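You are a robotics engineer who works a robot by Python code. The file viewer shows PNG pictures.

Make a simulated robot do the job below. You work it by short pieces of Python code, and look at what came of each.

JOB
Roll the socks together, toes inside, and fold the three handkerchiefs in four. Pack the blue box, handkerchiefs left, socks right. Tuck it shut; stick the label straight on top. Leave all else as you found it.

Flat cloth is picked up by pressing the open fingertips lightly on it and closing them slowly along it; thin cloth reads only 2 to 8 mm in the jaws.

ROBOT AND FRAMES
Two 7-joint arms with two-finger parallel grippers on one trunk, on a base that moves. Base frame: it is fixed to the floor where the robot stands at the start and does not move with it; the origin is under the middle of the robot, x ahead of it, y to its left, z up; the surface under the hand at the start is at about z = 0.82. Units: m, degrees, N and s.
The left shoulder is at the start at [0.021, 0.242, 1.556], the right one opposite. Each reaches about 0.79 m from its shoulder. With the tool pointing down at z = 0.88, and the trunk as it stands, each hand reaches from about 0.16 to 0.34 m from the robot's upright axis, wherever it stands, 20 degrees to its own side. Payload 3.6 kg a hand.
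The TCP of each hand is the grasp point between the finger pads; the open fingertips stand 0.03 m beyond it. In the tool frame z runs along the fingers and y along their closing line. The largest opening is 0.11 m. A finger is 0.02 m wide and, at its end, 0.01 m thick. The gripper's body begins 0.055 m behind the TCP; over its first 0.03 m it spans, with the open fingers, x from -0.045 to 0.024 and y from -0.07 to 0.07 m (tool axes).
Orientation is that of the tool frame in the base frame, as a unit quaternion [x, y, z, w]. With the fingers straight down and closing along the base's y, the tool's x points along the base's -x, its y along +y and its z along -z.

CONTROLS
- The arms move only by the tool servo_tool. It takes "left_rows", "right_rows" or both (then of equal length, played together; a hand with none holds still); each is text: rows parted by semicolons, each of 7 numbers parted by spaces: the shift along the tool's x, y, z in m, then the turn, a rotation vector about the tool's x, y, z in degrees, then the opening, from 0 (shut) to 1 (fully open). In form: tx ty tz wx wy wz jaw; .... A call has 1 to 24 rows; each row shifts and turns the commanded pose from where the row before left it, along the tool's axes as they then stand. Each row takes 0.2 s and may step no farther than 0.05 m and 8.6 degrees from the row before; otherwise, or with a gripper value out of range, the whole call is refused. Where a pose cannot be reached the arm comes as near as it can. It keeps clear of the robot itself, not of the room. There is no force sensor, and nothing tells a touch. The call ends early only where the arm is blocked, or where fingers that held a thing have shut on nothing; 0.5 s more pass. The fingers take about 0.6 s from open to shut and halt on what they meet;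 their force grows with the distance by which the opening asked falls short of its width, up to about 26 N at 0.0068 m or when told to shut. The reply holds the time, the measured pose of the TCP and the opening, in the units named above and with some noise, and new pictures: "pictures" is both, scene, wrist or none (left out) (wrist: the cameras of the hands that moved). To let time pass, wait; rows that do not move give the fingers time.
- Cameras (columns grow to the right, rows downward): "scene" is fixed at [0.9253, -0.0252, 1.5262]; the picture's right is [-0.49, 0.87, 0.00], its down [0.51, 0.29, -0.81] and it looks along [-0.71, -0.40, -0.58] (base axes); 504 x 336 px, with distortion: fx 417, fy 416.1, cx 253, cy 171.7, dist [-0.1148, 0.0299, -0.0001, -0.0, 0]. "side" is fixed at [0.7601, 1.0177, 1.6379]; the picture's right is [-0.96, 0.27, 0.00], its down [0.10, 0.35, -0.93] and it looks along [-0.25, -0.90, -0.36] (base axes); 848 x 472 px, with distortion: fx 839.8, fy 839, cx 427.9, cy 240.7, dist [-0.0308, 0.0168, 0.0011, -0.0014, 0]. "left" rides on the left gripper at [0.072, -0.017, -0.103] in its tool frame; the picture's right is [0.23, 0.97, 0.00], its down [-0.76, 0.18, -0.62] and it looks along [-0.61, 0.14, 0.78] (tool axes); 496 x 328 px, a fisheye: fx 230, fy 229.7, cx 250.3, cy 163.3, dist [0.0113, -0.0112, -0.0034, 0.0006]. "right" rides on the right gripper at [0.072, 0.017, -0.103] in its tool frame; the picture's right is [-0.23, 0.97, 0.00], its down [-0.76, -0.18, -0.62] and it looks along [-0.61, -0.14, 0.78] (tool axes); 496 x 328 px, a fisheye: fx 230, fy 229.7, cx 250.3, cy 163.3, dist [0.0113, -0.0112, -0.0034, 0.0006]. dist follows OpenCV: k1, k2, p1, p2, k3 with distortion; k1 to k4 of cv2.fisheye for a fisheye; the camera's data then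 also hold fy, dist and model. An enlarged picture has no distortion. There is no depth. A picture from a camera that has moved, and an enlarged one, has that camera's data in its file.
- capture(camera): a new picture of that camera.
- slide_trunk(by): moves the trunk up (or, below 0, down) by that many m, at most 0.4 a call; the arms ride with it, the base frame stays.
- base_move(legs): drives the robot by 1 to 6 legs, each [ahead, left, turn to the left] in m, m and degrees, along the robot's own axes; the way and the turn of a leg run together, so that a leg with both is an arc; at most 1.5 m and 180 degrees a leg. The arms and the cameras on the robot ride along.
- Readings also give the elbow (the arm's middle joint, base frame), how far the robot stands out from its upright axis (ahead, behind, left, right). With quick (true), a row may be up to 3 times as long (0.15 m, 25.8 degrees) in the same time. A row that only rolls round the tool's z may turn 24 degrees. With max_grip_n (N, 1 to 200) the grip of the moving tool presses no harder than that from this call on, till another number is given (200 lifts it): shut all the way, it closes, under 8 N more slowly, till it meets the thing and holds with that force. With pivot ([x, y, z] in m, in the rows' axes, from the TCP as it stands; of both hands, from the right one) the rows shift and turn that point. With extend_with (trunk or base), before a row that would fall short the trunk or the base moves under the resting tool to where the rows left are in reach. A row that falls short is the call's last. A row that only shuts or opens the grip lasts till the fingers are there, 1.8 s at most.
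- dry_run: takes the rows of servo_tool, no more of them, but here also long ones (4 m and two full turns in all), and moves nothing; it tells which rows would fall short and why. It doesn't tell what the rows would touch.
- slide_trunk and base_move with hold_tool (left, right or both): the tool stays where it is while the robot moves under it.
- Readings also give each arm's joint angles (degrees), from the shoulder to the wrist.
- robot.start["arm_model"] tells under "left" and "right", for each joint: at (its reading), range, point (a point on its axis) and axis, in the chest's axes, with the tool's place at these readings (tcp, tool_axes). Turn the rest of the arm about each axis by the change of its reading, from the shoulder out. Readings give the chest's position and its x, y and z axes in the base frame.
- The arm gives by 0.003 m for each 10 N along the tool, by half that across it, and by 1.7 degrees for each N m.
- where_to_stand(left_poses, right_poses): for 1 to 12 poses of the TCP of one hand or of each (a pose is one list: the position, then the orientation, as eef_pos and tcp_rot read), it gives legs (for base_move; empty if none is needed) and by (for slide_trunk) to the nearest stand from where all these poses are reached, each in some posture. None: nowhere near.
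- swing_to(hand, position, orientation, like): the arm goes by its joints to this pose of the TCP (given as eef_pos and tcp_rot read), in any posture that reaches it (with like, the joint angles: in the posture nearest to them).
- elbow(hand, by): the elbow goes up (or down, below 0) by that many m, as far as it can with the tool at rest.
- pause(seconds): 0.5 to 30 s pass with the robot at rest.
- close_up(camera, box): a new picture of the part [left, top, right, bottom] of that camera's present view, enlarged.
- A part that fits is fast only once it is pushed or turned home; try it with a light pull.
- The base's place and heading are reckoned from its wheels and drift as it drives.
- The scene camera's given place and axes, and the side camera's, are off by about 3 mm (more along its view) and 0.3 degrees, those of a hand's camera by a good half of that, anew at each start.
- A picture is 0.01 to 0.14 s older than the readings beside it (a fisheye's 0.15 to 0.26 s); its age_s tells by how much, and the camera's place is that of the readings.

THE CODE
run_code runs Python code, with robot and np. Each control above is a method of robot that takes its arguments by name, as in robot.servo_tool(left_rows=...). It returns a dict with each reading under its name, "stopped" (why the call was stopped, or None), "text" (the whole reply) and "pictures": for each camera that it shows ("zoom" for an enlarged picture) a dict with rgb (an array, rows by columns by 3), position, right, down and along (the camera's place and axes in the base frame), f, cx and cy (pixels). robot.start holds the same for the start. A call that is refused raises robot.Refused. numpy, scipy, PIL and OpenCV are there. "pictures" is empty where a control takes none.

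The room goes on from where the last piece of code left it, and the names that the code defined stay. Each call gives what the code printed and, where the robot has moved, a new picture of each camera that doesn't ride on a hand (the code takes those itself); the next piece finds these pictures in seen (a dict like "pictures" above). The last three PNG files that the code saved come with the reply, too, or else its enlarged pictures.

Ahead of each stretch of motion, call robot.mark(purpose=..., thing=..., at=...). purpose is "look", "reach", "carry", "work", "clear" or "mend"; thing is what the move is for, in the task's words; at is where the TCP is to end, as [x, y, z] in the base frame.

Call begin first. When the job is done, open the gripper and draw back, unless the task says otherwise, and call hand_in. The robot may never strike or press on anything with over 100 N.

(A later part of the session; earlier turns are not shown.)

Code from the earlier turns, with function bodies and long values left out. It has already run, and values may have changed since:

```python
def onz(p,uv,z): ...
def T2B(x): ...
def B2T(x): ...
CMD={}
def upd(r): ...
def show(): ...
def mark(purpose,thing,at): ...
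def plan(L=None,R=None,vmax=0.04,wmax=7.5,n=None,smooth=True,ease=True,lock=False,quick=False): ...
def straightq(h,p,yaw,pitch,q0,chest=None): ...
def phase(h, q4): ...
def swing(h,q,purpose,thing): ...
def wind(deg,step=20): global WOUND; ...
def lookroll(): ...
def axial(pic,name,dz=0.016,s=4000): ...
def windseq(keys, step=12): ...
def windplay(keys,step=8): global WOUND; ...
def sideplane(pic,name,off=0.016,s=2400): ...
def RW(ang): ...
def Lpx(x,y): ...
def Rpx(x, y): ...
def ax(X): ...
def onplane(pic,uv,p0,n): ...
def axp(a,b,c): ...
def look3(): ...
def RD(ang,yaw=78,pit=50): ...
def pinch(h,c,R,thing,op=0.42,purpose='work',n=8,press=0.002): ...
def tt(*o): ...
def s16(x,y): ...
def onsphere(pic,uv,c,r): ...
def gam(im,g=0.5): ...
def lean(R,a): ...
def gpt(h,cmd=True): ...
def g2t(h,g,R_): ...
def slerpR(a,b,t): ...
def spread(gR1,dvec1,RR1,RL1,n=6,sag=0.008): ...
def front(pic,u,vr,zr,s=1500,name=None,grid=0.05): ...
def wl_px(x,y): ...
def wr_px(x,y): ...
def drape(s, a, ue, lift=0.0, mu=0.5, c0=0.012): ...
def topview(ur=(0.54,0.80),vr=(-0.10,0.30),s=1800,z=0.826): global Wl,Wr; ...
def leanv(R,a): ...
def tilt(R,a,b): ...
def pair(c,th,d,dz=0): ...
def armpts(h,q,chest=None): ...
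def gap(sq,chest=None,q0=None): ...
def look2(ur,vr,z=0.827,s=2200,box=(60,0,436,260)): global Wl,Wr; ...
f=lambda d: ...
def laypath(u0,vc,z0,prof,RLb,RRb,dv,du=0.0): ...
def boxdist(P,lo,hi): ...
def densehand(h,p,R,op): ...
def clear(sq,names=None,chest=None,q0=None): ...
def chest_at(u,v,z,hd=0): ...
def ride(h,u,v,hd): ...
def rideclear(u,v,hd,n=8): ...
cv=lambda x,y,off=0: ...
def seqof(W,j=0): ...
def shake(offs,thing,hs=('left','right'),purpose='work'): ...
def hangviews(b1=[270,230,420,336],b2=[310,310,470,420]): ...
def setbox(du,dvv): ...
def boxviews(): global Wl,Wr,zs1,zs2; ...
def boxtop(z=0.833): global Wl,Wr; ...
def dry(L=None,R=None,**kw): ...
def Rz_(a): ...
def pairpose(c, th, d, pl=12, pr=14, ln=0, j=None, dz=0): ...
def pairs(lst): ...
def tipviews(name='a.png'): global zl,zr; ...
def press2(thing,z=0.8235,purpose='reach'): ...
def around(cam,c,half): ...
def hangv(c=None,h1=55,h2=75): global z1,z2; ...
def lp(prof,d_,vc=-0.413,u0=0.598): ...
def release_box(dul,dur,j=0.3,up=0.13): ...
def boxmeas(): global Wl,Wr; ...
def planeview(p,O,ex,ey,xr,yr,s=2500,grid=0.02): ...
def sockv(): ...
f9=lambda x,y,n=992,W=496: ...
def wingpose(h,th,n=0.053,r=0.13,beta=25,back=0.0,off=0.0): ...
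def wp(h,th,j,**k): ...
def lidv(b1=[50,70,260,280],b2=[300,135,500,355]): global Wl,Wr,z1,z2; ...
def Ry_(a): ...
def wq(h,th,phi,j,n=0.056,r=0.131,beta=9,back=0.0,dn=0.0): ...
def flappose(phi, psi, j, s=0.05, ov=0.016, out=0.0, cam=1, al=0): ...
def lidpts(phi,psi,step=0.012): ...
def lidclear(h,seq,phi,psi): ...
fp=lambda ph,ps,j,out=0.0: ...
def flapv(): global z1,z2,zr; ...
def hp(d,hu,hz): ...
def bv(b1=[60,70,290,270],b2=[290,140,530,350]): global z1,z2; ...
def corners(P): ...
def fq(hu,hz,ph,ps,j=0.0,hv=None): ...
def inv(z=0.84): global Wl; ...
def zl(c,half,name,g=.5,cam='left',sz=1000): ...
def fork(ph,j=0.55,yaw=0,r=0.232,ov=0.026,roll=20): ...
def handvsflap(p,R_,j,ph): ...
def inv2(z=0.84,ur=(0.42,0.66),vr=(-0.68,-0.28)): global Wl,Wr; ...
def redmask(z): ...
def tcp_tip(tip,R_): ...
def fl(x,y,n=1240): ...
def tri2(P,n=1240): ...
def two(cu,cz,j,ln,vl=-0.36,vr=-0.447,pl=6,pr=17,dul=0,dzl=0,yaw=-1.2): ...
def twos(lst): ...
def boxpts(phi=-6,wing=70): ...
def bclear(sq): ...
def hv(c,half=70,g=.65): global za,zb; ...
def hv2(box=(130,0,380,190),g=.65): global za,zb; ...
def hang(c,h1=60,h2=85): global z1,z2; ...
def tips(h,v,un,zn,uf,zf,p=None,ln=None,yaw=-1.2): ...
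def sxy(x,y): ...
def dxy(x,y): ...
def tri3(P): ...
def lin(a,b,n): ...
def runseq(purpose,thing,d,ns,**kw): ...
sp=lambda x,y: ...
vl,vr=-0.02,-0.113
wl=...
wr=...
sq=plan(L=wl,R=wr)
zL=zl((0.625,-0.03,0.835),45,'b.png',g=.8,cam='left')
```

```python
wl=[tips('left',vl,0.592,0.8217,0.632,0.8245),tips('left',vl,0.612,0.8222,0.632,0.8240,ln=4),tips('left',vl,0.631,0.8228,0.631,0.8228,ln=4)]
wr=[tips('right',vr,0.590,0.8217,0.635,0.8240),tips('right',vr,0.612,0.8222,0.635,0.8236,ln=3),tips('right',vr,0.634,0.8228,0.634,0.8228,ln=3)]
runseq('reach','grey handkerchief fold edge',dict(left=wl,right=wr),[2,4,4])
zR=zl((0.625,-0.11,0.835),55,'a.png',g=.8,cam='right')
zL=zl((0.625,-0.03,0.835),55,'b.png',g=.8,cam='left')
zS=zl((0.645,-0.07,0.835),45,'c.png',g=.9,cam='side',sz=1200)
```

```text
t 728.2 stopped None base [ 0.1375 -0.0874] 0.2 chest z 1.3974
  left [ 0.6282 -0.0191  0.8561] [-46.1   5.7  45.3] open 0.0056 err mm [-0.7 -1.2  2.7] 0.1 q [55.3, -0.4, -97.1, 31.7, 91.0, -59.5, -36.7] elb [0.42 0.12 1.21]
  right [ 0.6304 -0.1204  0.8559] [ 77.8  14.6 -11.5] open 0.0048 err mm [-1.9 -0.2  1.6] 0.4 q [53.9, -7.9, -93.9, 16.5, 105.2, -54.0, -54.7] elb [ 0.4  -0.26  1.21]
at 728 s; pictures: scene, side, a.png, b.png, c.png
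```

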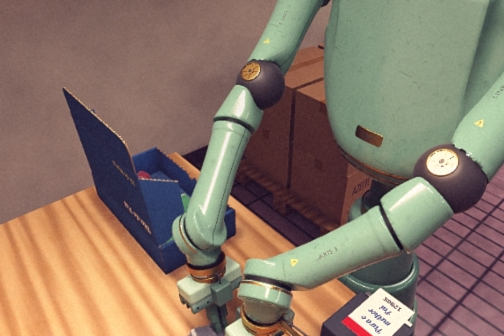

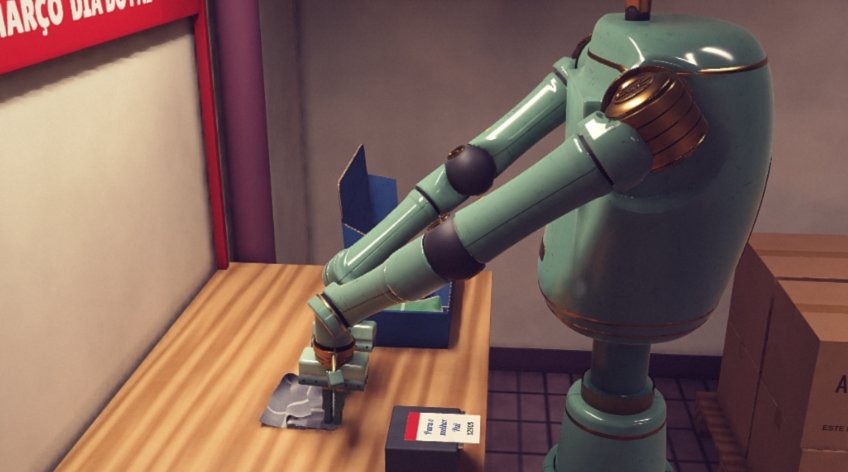

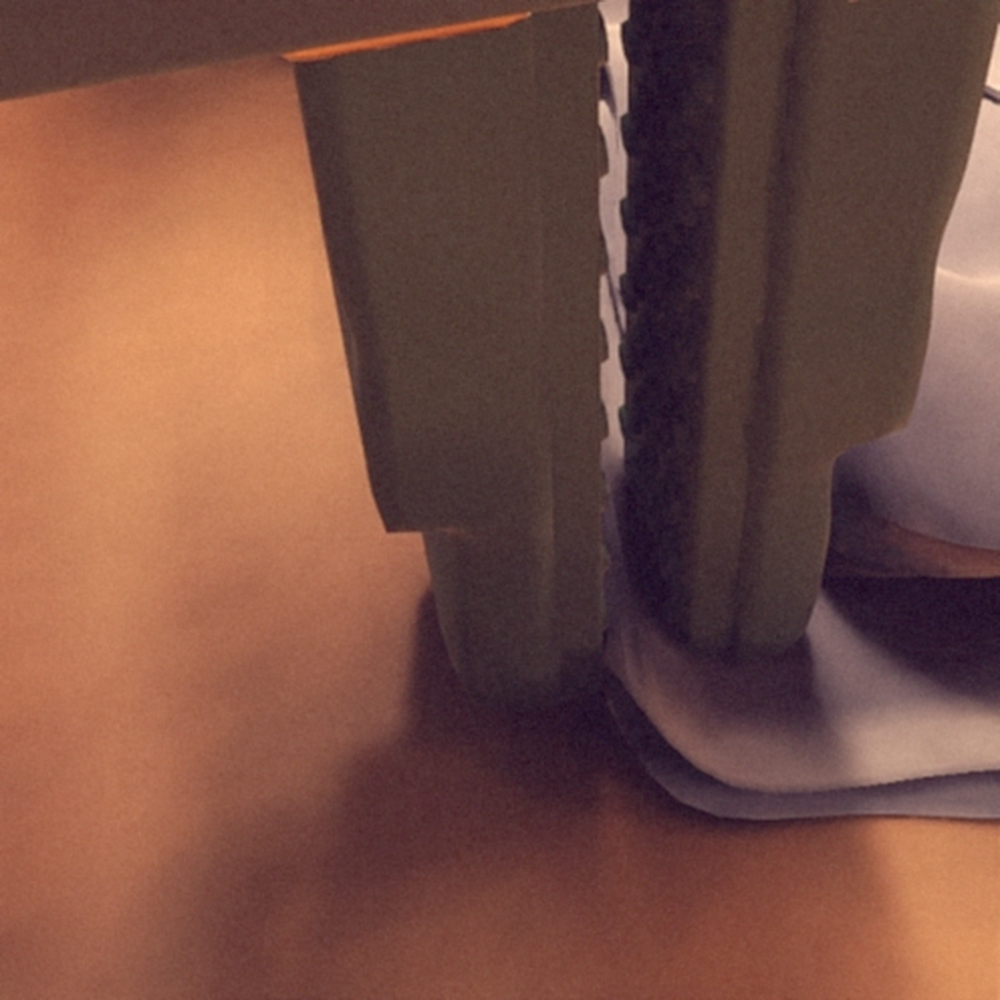

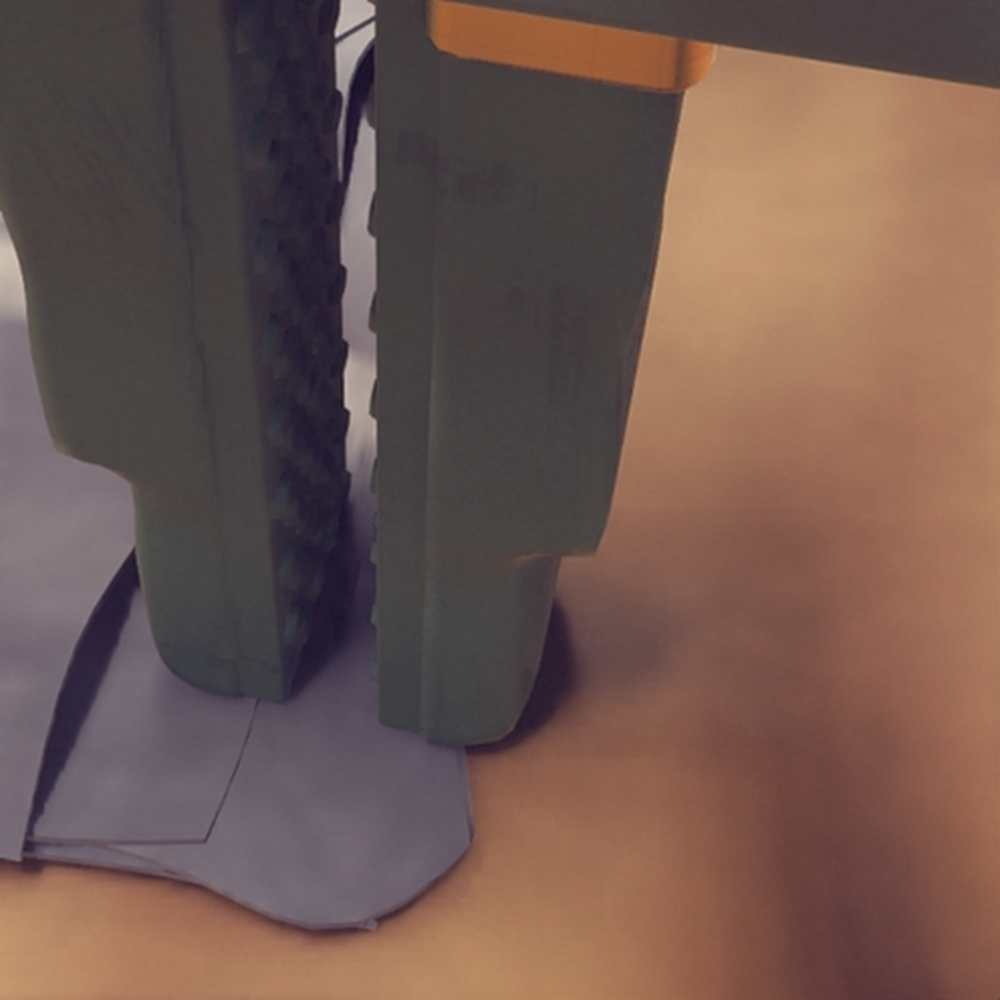

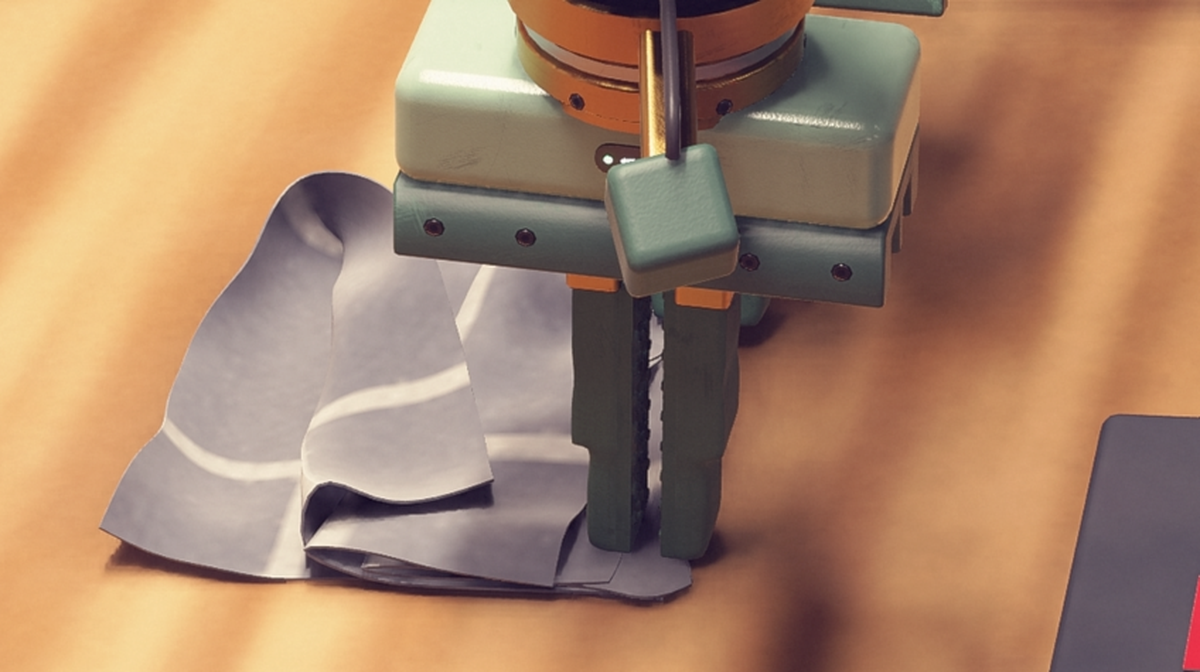

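```python
wl=[tips('left',vl,0.631,0.829,0.631,0.829,ln=4),tips('left',vl,0.633,0.853,0.633,0.853,ln=6)]
wr=[tips('right',vr,0.634,0.829,0.634,0.829,ln=3),tips('right',vr,0.635,0.853,0.635,0.853,ln=6)]
runseq('carry','grey handkerchief',dict(left=wl,right=wr),[3,3])
zR=zl((0.635,-0.11,0.855),60,'a.png',g=.8,cam='right')
zL=zl((0.635,-0.03,0.855),60,'b.png',g=.8,cam='left')
zS=zl((0.645,-0.07,0.845),45,'c.png',g=.9,cam='side',sz=1200)
```

```text
t 729.8 stopped None base [ 0.1375 -0.0874] 0.2 chest z 1.3973
  left [ 0.6298 -0.0181  0.8838] [-33.9   7.5  57.5] open 0.0015 err mm [-0.1 -0.3  0.3] 0.3 q [60.1, 6.7, -102.0, 48.2, 88.2, -60.1, -24.4] elb [0.43 0.16 1.23]
  right [ 0.6306 -0.1215  0.8842] [ 67.3  15.3 -22.2] open 0.0045 err mm [-1.2 -1.3 -0.2] 0.4 q [60.2, 4.1, -103.8, 44.2, 97.7, -50.4, -33.6] elb [ 0.43 -0.32  1.23]
at 730 s; pictures: scene, side, a.png, b.png, c.png
```

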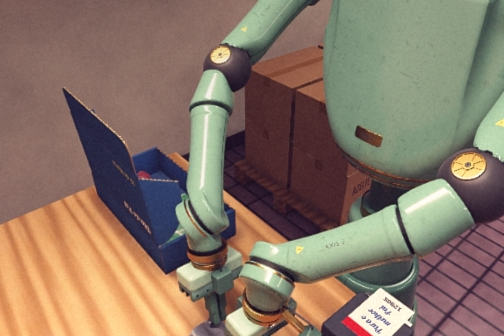

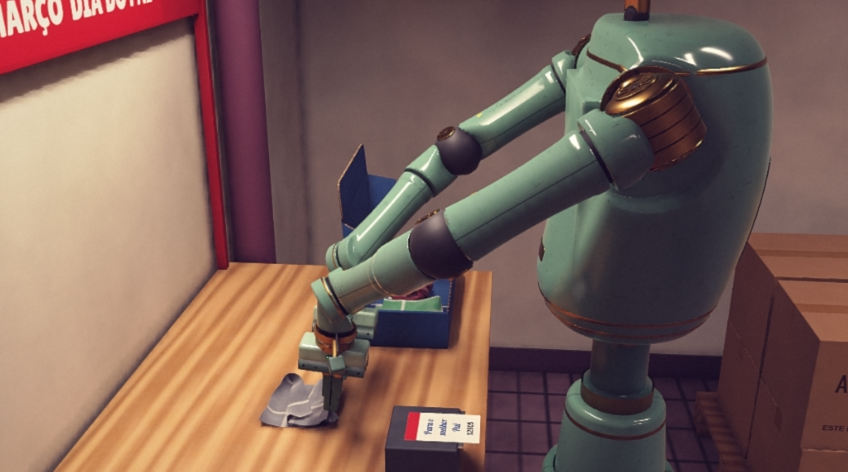

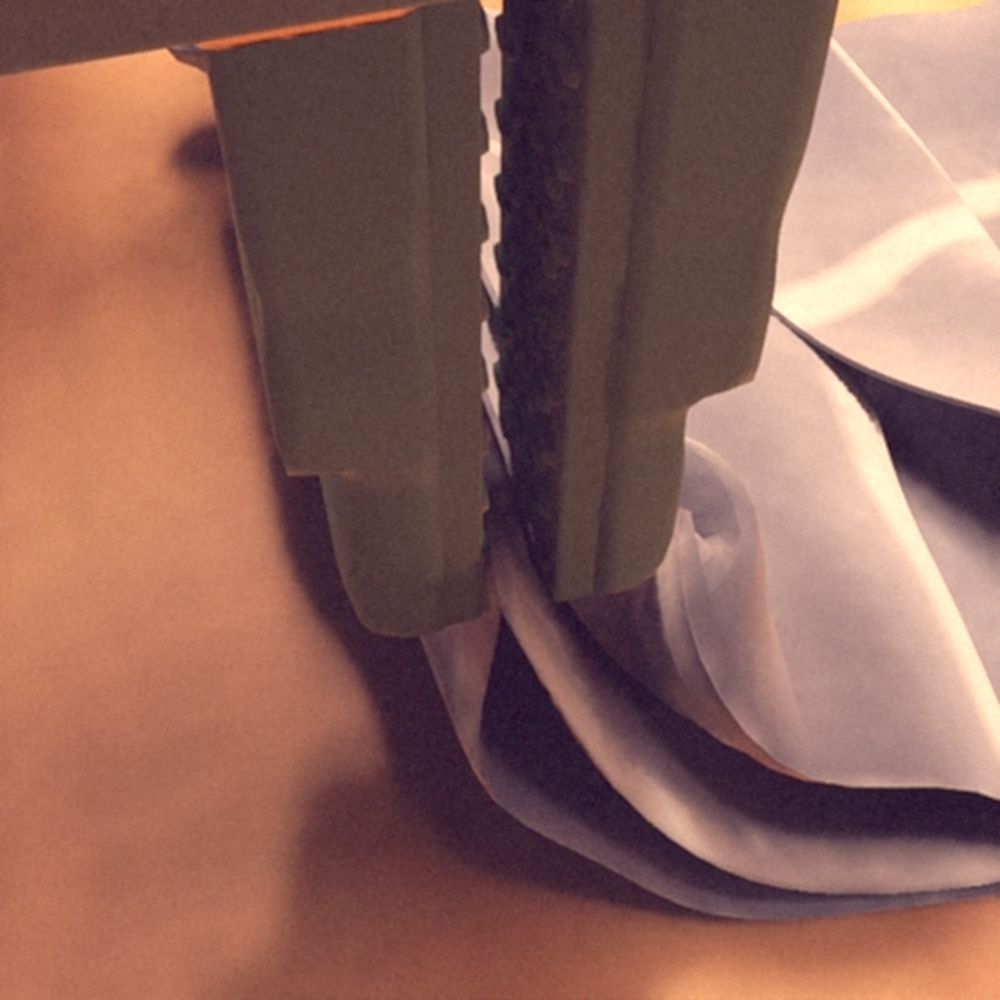

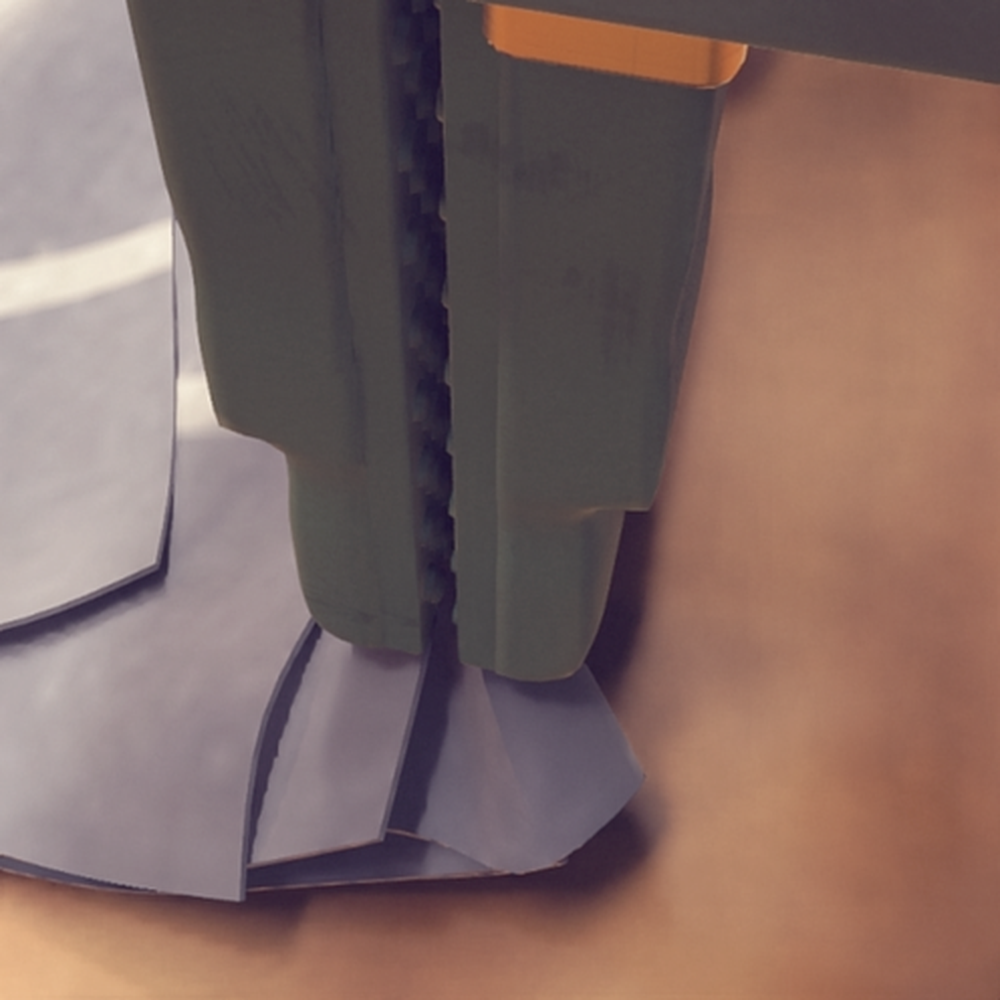

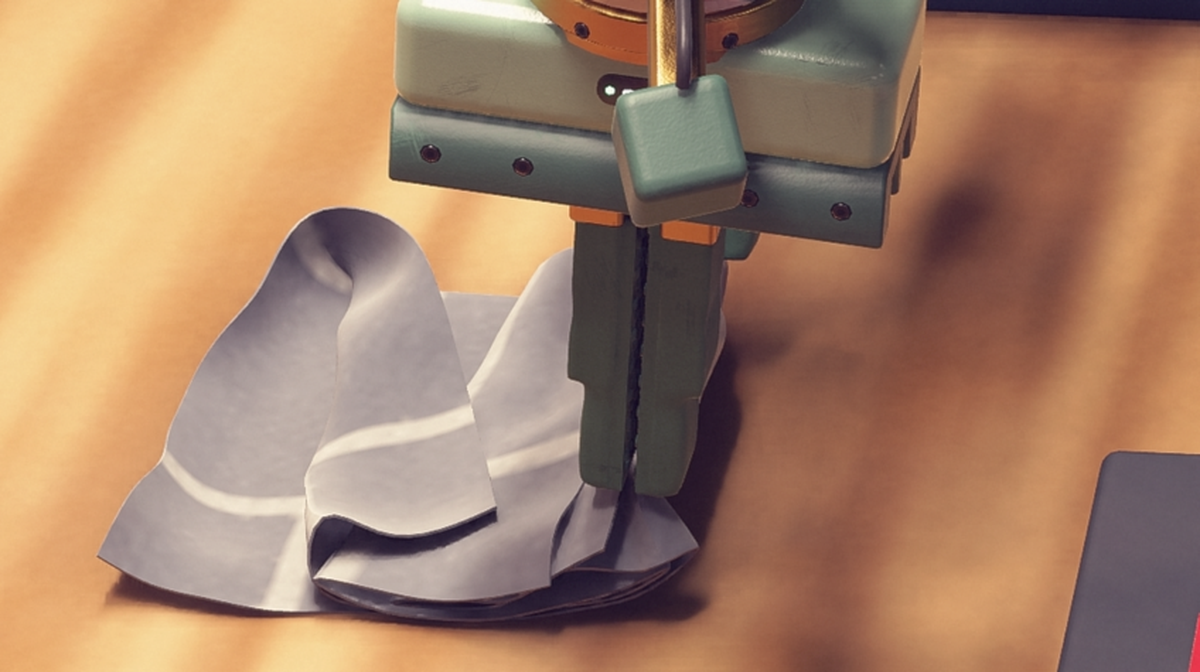

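```python
runseq('mend','grey handkerchief: left grip caught the flap',dict(left=[tips('left',vl,0.592,0.850,0.632,0.856)]),[3])
zR=zl((0.635,-0.08,0.845),60,'a.png',g=.8,cam='right')
zL=zl((0.625,-0.03,0.845),60,'b.png',g=.8,cam='left')
zS=zl((0.645,-0.07,0.845),45,'c.png',g=.9,cam='side',sz=1200)
```

```text
t 730.9 stopped None base [ 0.1375 -0.0874] 0.2 chest z 1.3973
  left [ 0.607  -0.018   0.8843] [-25.9   9.4  65.5] open 0.0405 err mm [-0.6 -0.2  1. ] 0.2 q [60.7, 11.2, -105.0, 60.0, 80.3, -58.9, -13.2] elb [0.43 0.19 1.23]
  right [ 0.6309 -0.1214  0.8839] [ 67.1  15.2 -22.6] open 0.0045 err mm [-1.  -1.2 -0.5] 0.3 q [60.1, 4.0, -103.6, 43.7, 97.9, -50.6, -33.9] elb [ 0.43 -0.32  1.23]
at 731 s; pictures: scene, side, a.png, b.png, c.png
```

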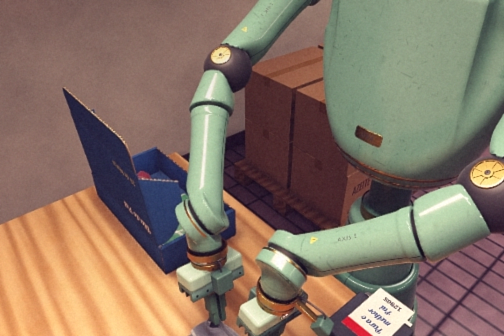

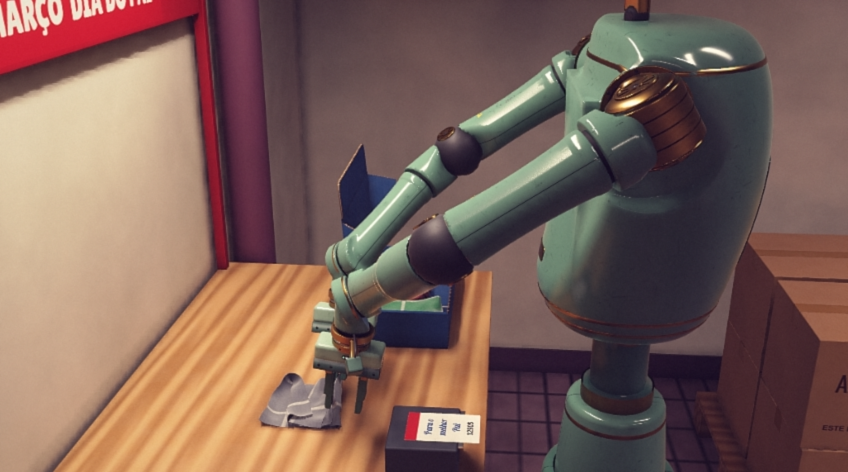

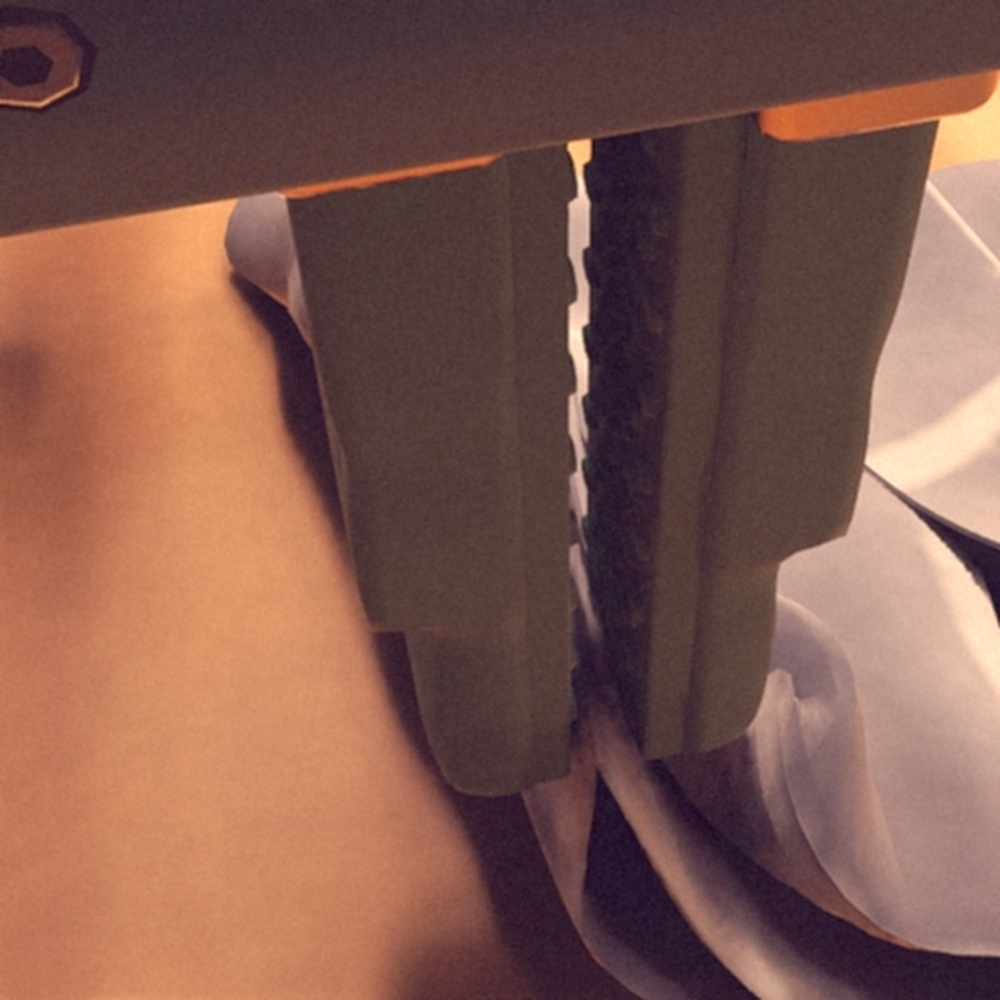

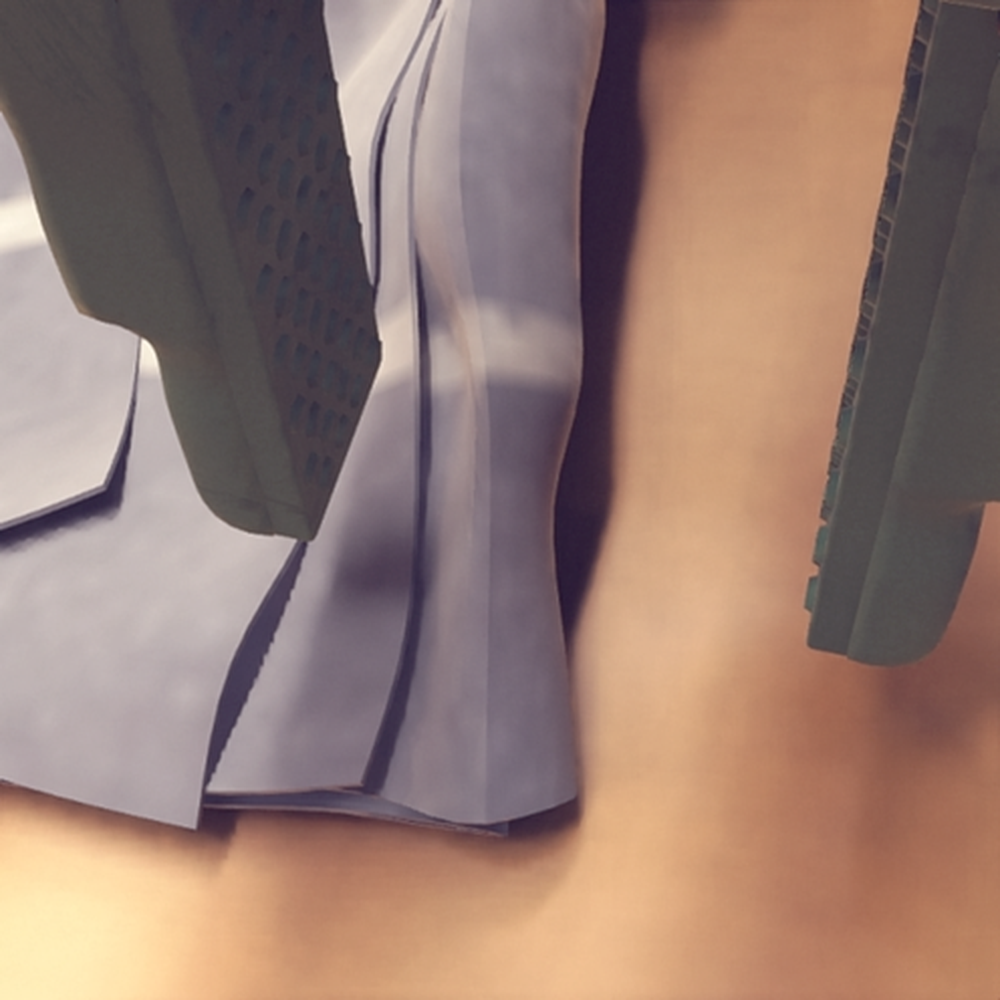

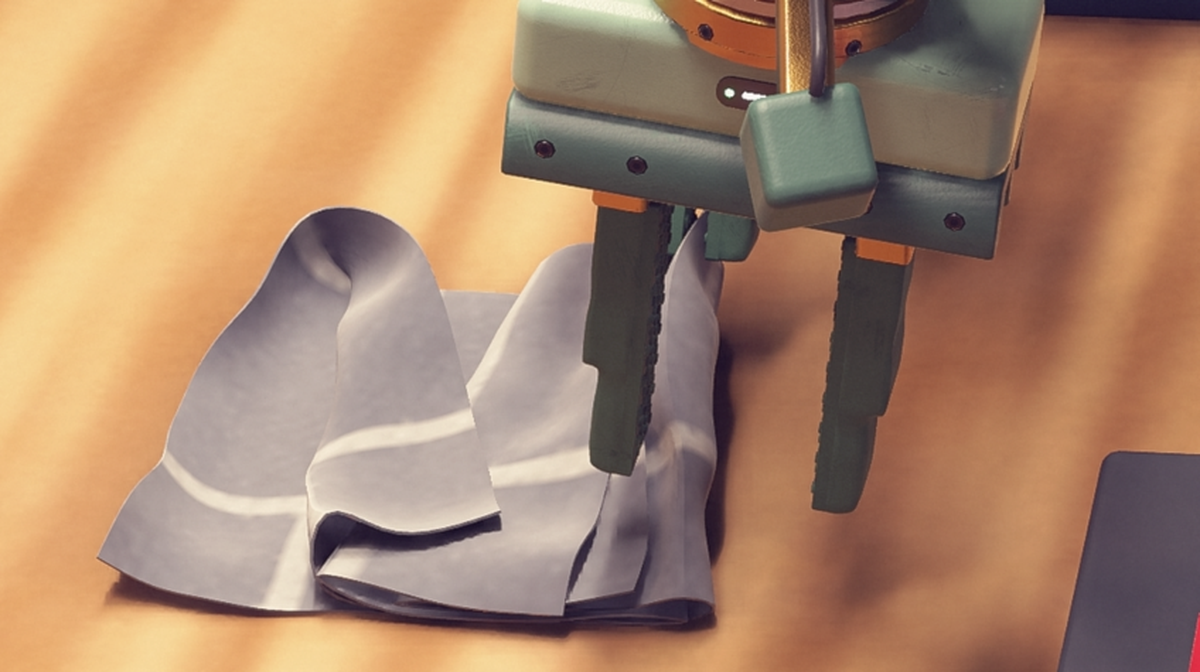

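```python
for z in (0.828,0.835,0.842): print(z,[np.round(B2T(onz(zL,fl(*p,1000),z)),3)[:2] for p in [(578,798),(555,520),(580,370),(365,785),(415,600),(420,370),(198,828),(260,610)]])
sp=lambda x,y: np.array([x*848/1200,y*848/1200])
off=np.array([0.008,-0.012,0.003])
for k,(a,b) in dict(fc=((578,798),(714,605)),l4=((365,785),(632,592)),l3=((198,828),(563,614)),st=((580,355),(715,452))).items():
    zS2=dict(zS);zS2['position']=np.array(zS['position'])+T2B(off)
    X,e=tt((zL,fl(*a,1000)),(zS2,sp(*b)));print(k,np.round(X,4),e)
```

```text
0.828 [array([ 0.615, -0.007]), array([ 0.624, -0.036]), array([ 0.626, -0.056]), array([ 0.635, -0.005]), array([ 0.636, -0.025]), array([ 0.644, -0.054]), array([0.65 , 0.001]), array([ 0.652, -0.022])]
0.835 [array([ 0.614, -0.004]), array([ 0.622, -0.032]), array([ 0.624, -0.051]), array([ 0.633, -0.002]), array([ 0.634, -0.021]), array([ 0.641, -0.049]), array([0.647, 0.004]), array([ 0.649, -0.018])]
0.842 [array([ 0.612, -0.   ]), array([ 0.62 , -0.027]), array([ 0.622, -0.045]), array([0.63 , 0.001]), array([ 0.631, -0.017]), array([ 0.638, -0.044]), array([0.643, 0.007]), array([ 0.645, -0.014])]
fc [ 0.6149 -0.0085  0.8243] [0.0012, 0.0012]
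l4 [ 0.633  -0.0038  0.8304] [0.0014, 0.0014]
l3 [0.6483 0.0016 0.8277] [0.0017, 0.0017]
st [ 0.6212 -0.0484  0.84  ] [0.0014, 0.0014]
at 731 s; pictures: none, as the robot has not moved
```

```python
vl=-0.026
wl=[tips('left',vl,0.626,0.846,0.629,0.846,ln=3),tips('left',vl,0.626,0.8248,0.629,0.8250,ln=3),tips('left',vl,0.626,0.8248,0.646,0.8256),tips('left',vl,0.626,0.8248,0.668,0.8258)]
runseq('mend','grey handkerchief: sweep the flipped flap back',dict(left=wl),[3,3,3,3])
zL=zl((0.645,-0.03,0.835),70,'b.png',g=.8,cam='left')
zS=zl((0.655,-0.07,0.845),45,'c.png',g=.9,cam='side',sz=1200)
```

```text
left hand would fall short: row 10, 11, 12 (row 10: the arm is stretched; short by 0.003 m and 0.0 degrees; the last pose is in reach with the trunk moved by -0.1 m; with extend_with the robot looks for a place from which the rows are in reach)
Traceback (most recent call last):
  File "code359", line 3, in <module>
    runseq('mend','grey handkerchief: sweep the flipped flap back',dict(left=wl),[3,3,3,3])
    ~~~~~~^^^^^^^^^^^^^^^^^^^^^^^^^^^^^^^^^^^^^^^^^^^^^^^^^^^^^^^^^^^^^^^^^^^^^^^^^^^^^^^^^
  File "code342", line 12, in runseq
    if 'every row is in reach' not in r['text'] or 'short' in r['text']: print(r['text']);raise RuntimeError('reach')
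                                                                                          ^^^^^^^^^^^^^^^^^^^^^^^^^^^
RuntimeError: reach
at 731 s; pictures: scene, side
```

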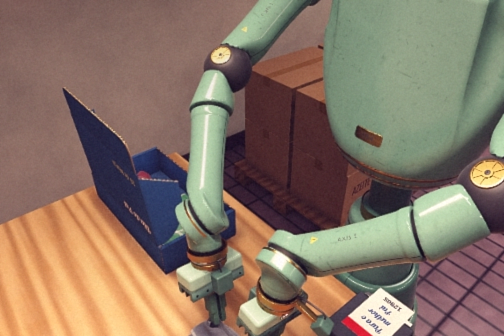

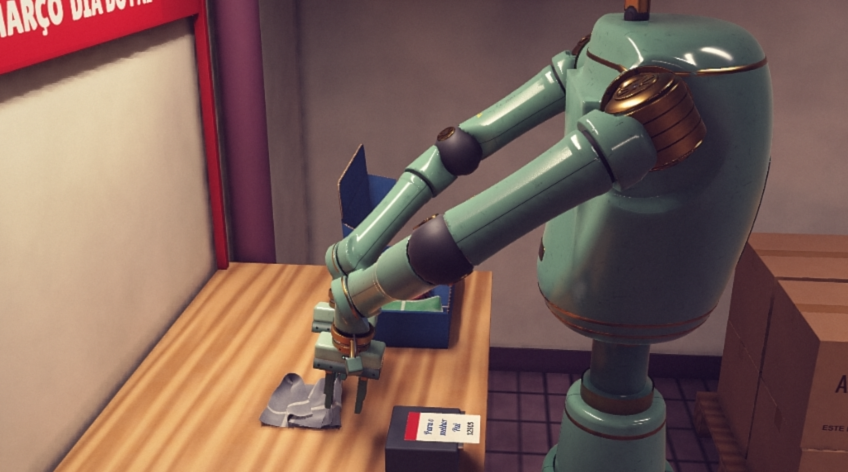

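```python
mark('mend','grey handkerchief: sweep the flipped flap back',CMD['left'][0])
c0={h:(CMD[h][0].copy(),CMD[h][1].copy()) for h in CMD}
r=robot.slide_trunk(by=-0.03,hold_tool='both');upd(r);print(r['stopped']);show()
```

```text
None
t 731.9 stopped None base [ 0.1375 -0.0874] 0.2 chest z 1.3664
  left [ 0.6079 -0.0185  0.8841] [-26.1   9.5  65.4] open 0.0405 err mm [ 0.3 -0.7  0.8] 0.1 q [65.3, 14.3, -105.8, 68.6, 81.3, -62.7, -7.7] elb [0.44 0.2  1.22]
  right [ 0.6314 -0.1214  0.8851] [ 67.1  15.2 -22.6] open 0.0045 err mm [-0.4 -1.2  0.7] 0.3 q [65.1, 8.7, -104.9, 55.6, 95.3, -53.1, -24.6] elb [ 0.44 -0.35  1.22]
at 732 s; pictures: scene, side
```

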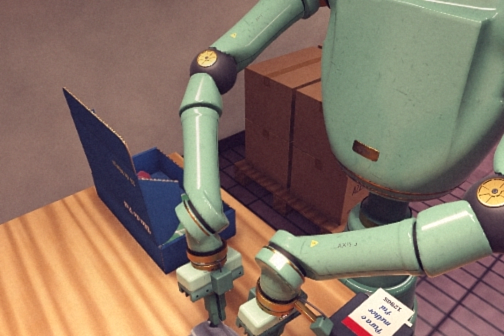

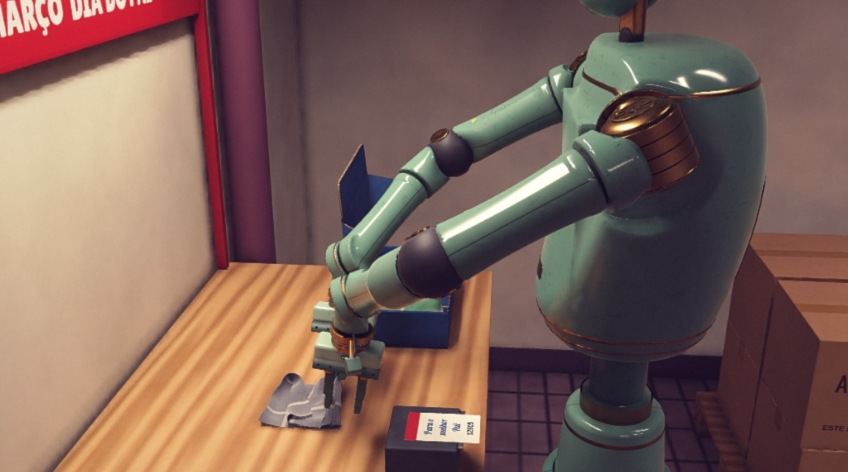

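```python
runseq('mend','grey handkerchief: sweep the flipped flap back',dict(left=wl),[3,3,3,3])
zL=zl((0.645,-0.03,0.835),70,'b.png',g=.8,cam='left')
zS=zl((0.655,-0.07,0.845),45,'c.png',g=.9,cam='side',sz=1200)
```

```text
t 734.7 stopped None base [ 0.1375 -0.0874] 0.2 chest z 1.3668
  left [ 0.646  -0.0242  0.8567] [-69.8   4.3  21.5] open 0.0424 err mm [-0.3 -0.3  0.8] 0.2 q [59.8, -0.9, -97.1, 31.6, 97.5, -65.8, -36.6] elb [0.43 0.12 1.2 ]
  right [ 0.631  -0.1212  0.8846] [ 67.1  15.2 -22.6] open 0.0045 err mm [-0.8 -1.   0.2] 0.3 q [64.9, 8.6, -104.8, 55.3, 95.5, -53.0, -24.9] elb [ 0.44 -0.35  1.22]
at 735 s; pictures: scene, side, b.png, c.png
```

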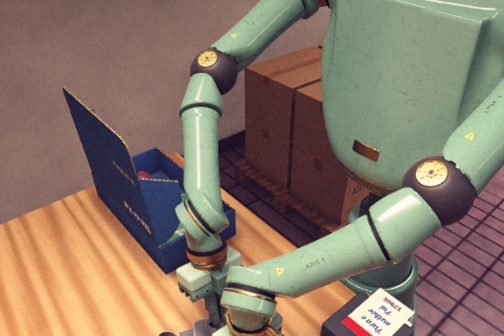

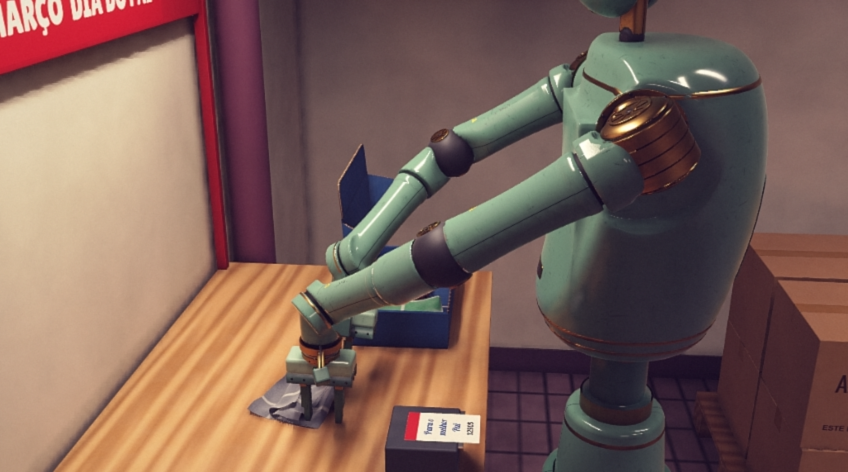

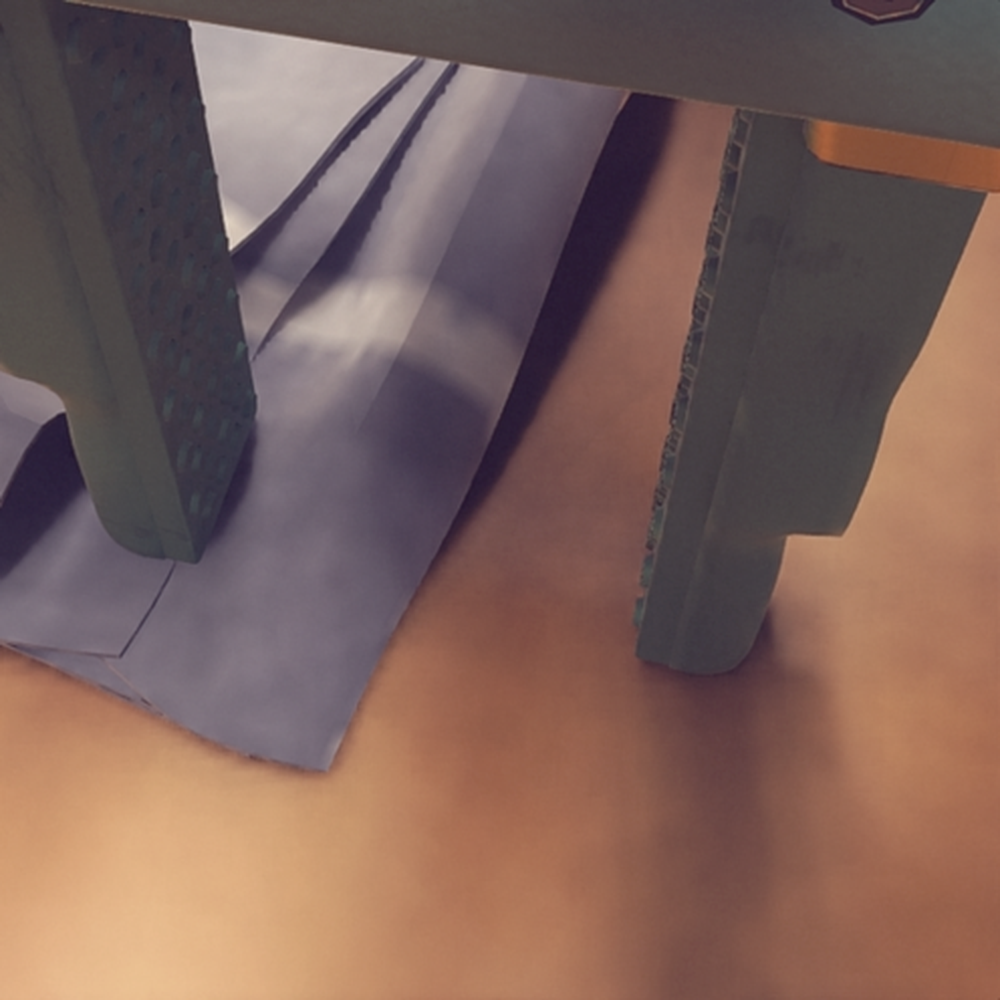

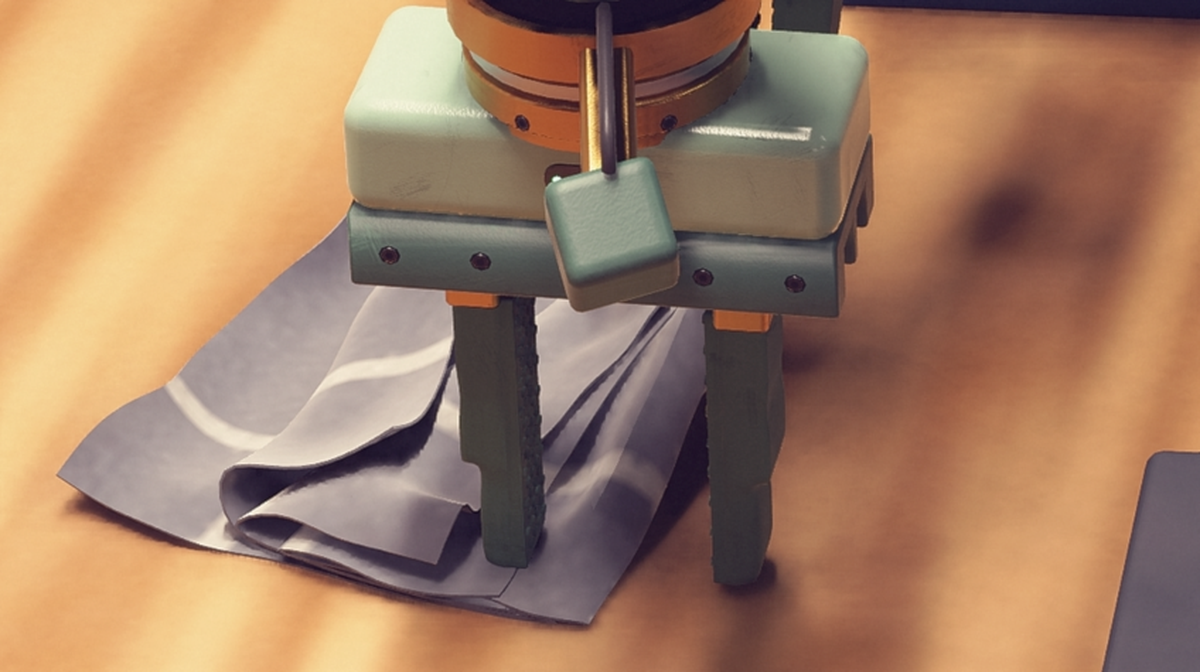

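```python
wl=[tips('left',vl,0.626,0.832,0.668,0.834),tips('left',-0.024,0.622,0.834,0.662,0.839,yaw=-12)]
runseq('mend','grey handkerchief fold edge',dict(left=wl),[1,3])
zL=zl((0.650,-0.03,0.835),60,'b.png',g=.8,cam='left')
zS=zl((0.655,-0.07,0.845),45,'c.png',g=.9,cam='side',sz=1200)
```

```text
t 736.1 stopped None base [ 0.1375 -0.0874] 0.2 chest z 1.3668
  left [ 0.6387 -0.0211  0.8679] [-39.5   8.1  62.7] open 0.0395 err mm [-0.1  0.1  1. ] 0.3 q [61.9, 7.9, -100.6, 50.7, 88.7, -61.6, -34.6] elb [0.44 0.17 1.21]
  right [ 0.6314 -0.1213  0.8846] [ 67.1  15.2 -22.6] open 0.0045 err mm [-0.5 -1.1  0.2] 0.3 q [65.0, 8.6, -104.8, 55.3, 95.5, -53.1, -24.9] elb [ 0.44 -0.35  1.22]
at 736 s; pictures: scene, side, b.png, c.png
```

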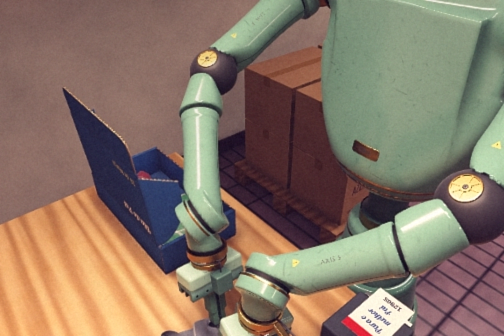

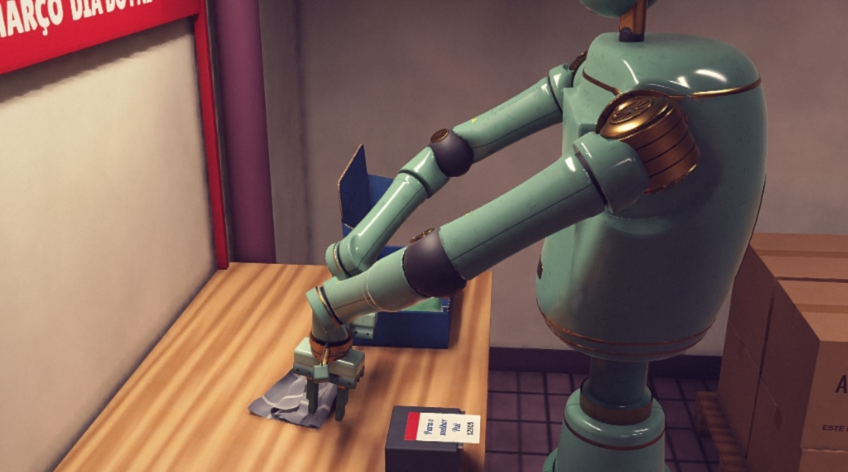

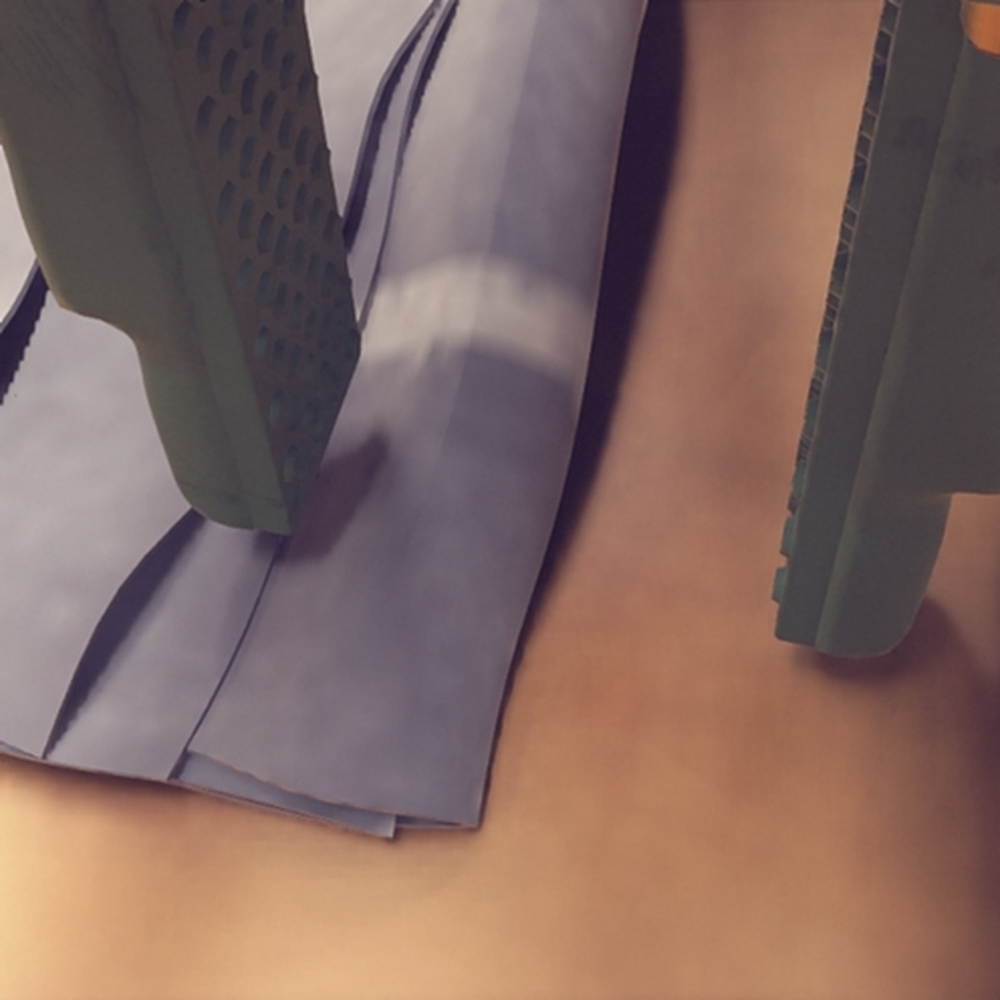

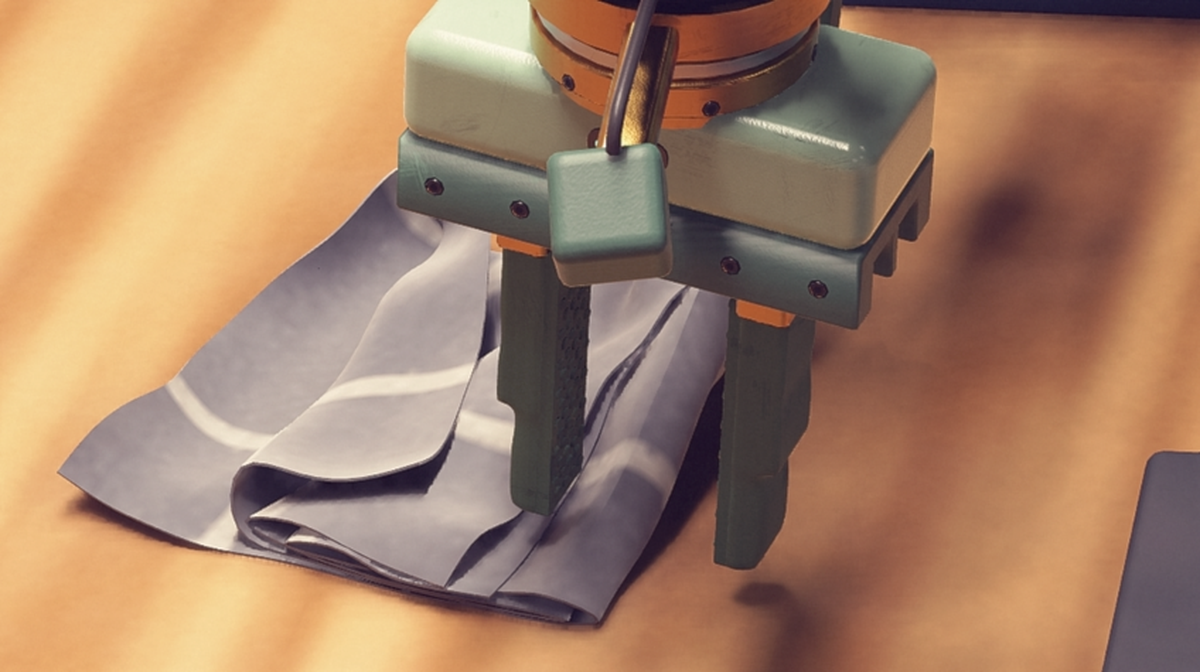

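```python
c=np.array([0.642,-0.024,0]);ex=Rz_(-12)@np.array([1,0,0]);ey=Rz_(-12)@np.array([0,1,0])
def loc(X): return np.round([0.642+(X-c)@ex,(X-c)@ey],4)
for z in (0.828,0.834): print(z,'fold',[loc(B2T(onz(zL,fl(*p,1000),z))) for p in [(480,825),(520,640),(560,520),(583,400)]],'\n  flap',[loc(B2T(onz(zL,fl(*p,1000),z))) for p in [(170,778),(240,640),(280,545),(365,320)]])
print('tip',[loc(B2T(onz(zL,fl(*p,1000),0.841))) for p in [(292,535),(358,360)]],[loc(B2T(onz(zL,fl(*p,1000),0.836))) for p in [(775,638)]])
```

```text
0.828 fold [array([0.6461, 0.0251]), array([0.6471, 0.0082]), array([ 0.6466, -0.0044]), array([ 0.6476, -0.0182])] 
  flap [array([0.6732, 0.0259]), array([0.6719, 0.0124]), array([0.6718, 0.0024]), array([ 0.6723, -0.025 ])]
0.834 fold [array([0.6445, 0.0276]), array([0.6455, 0.0115]), array([ 0.6449, -0.0006]), array([ 0.6459, -0.0138])] 
  flap [array([0.6704, 0.0283]), array([0.6692, 0.0155]), array([0.669 , 0.0059]), array([ 0.6695, -0.0203])]
tip [array([0.6651, 0.0089]), array([ 0.6654, -0.0101])] [array([0.6245, 0.0089])]
at 736 s; pictures: none, as the robot has not moved
```

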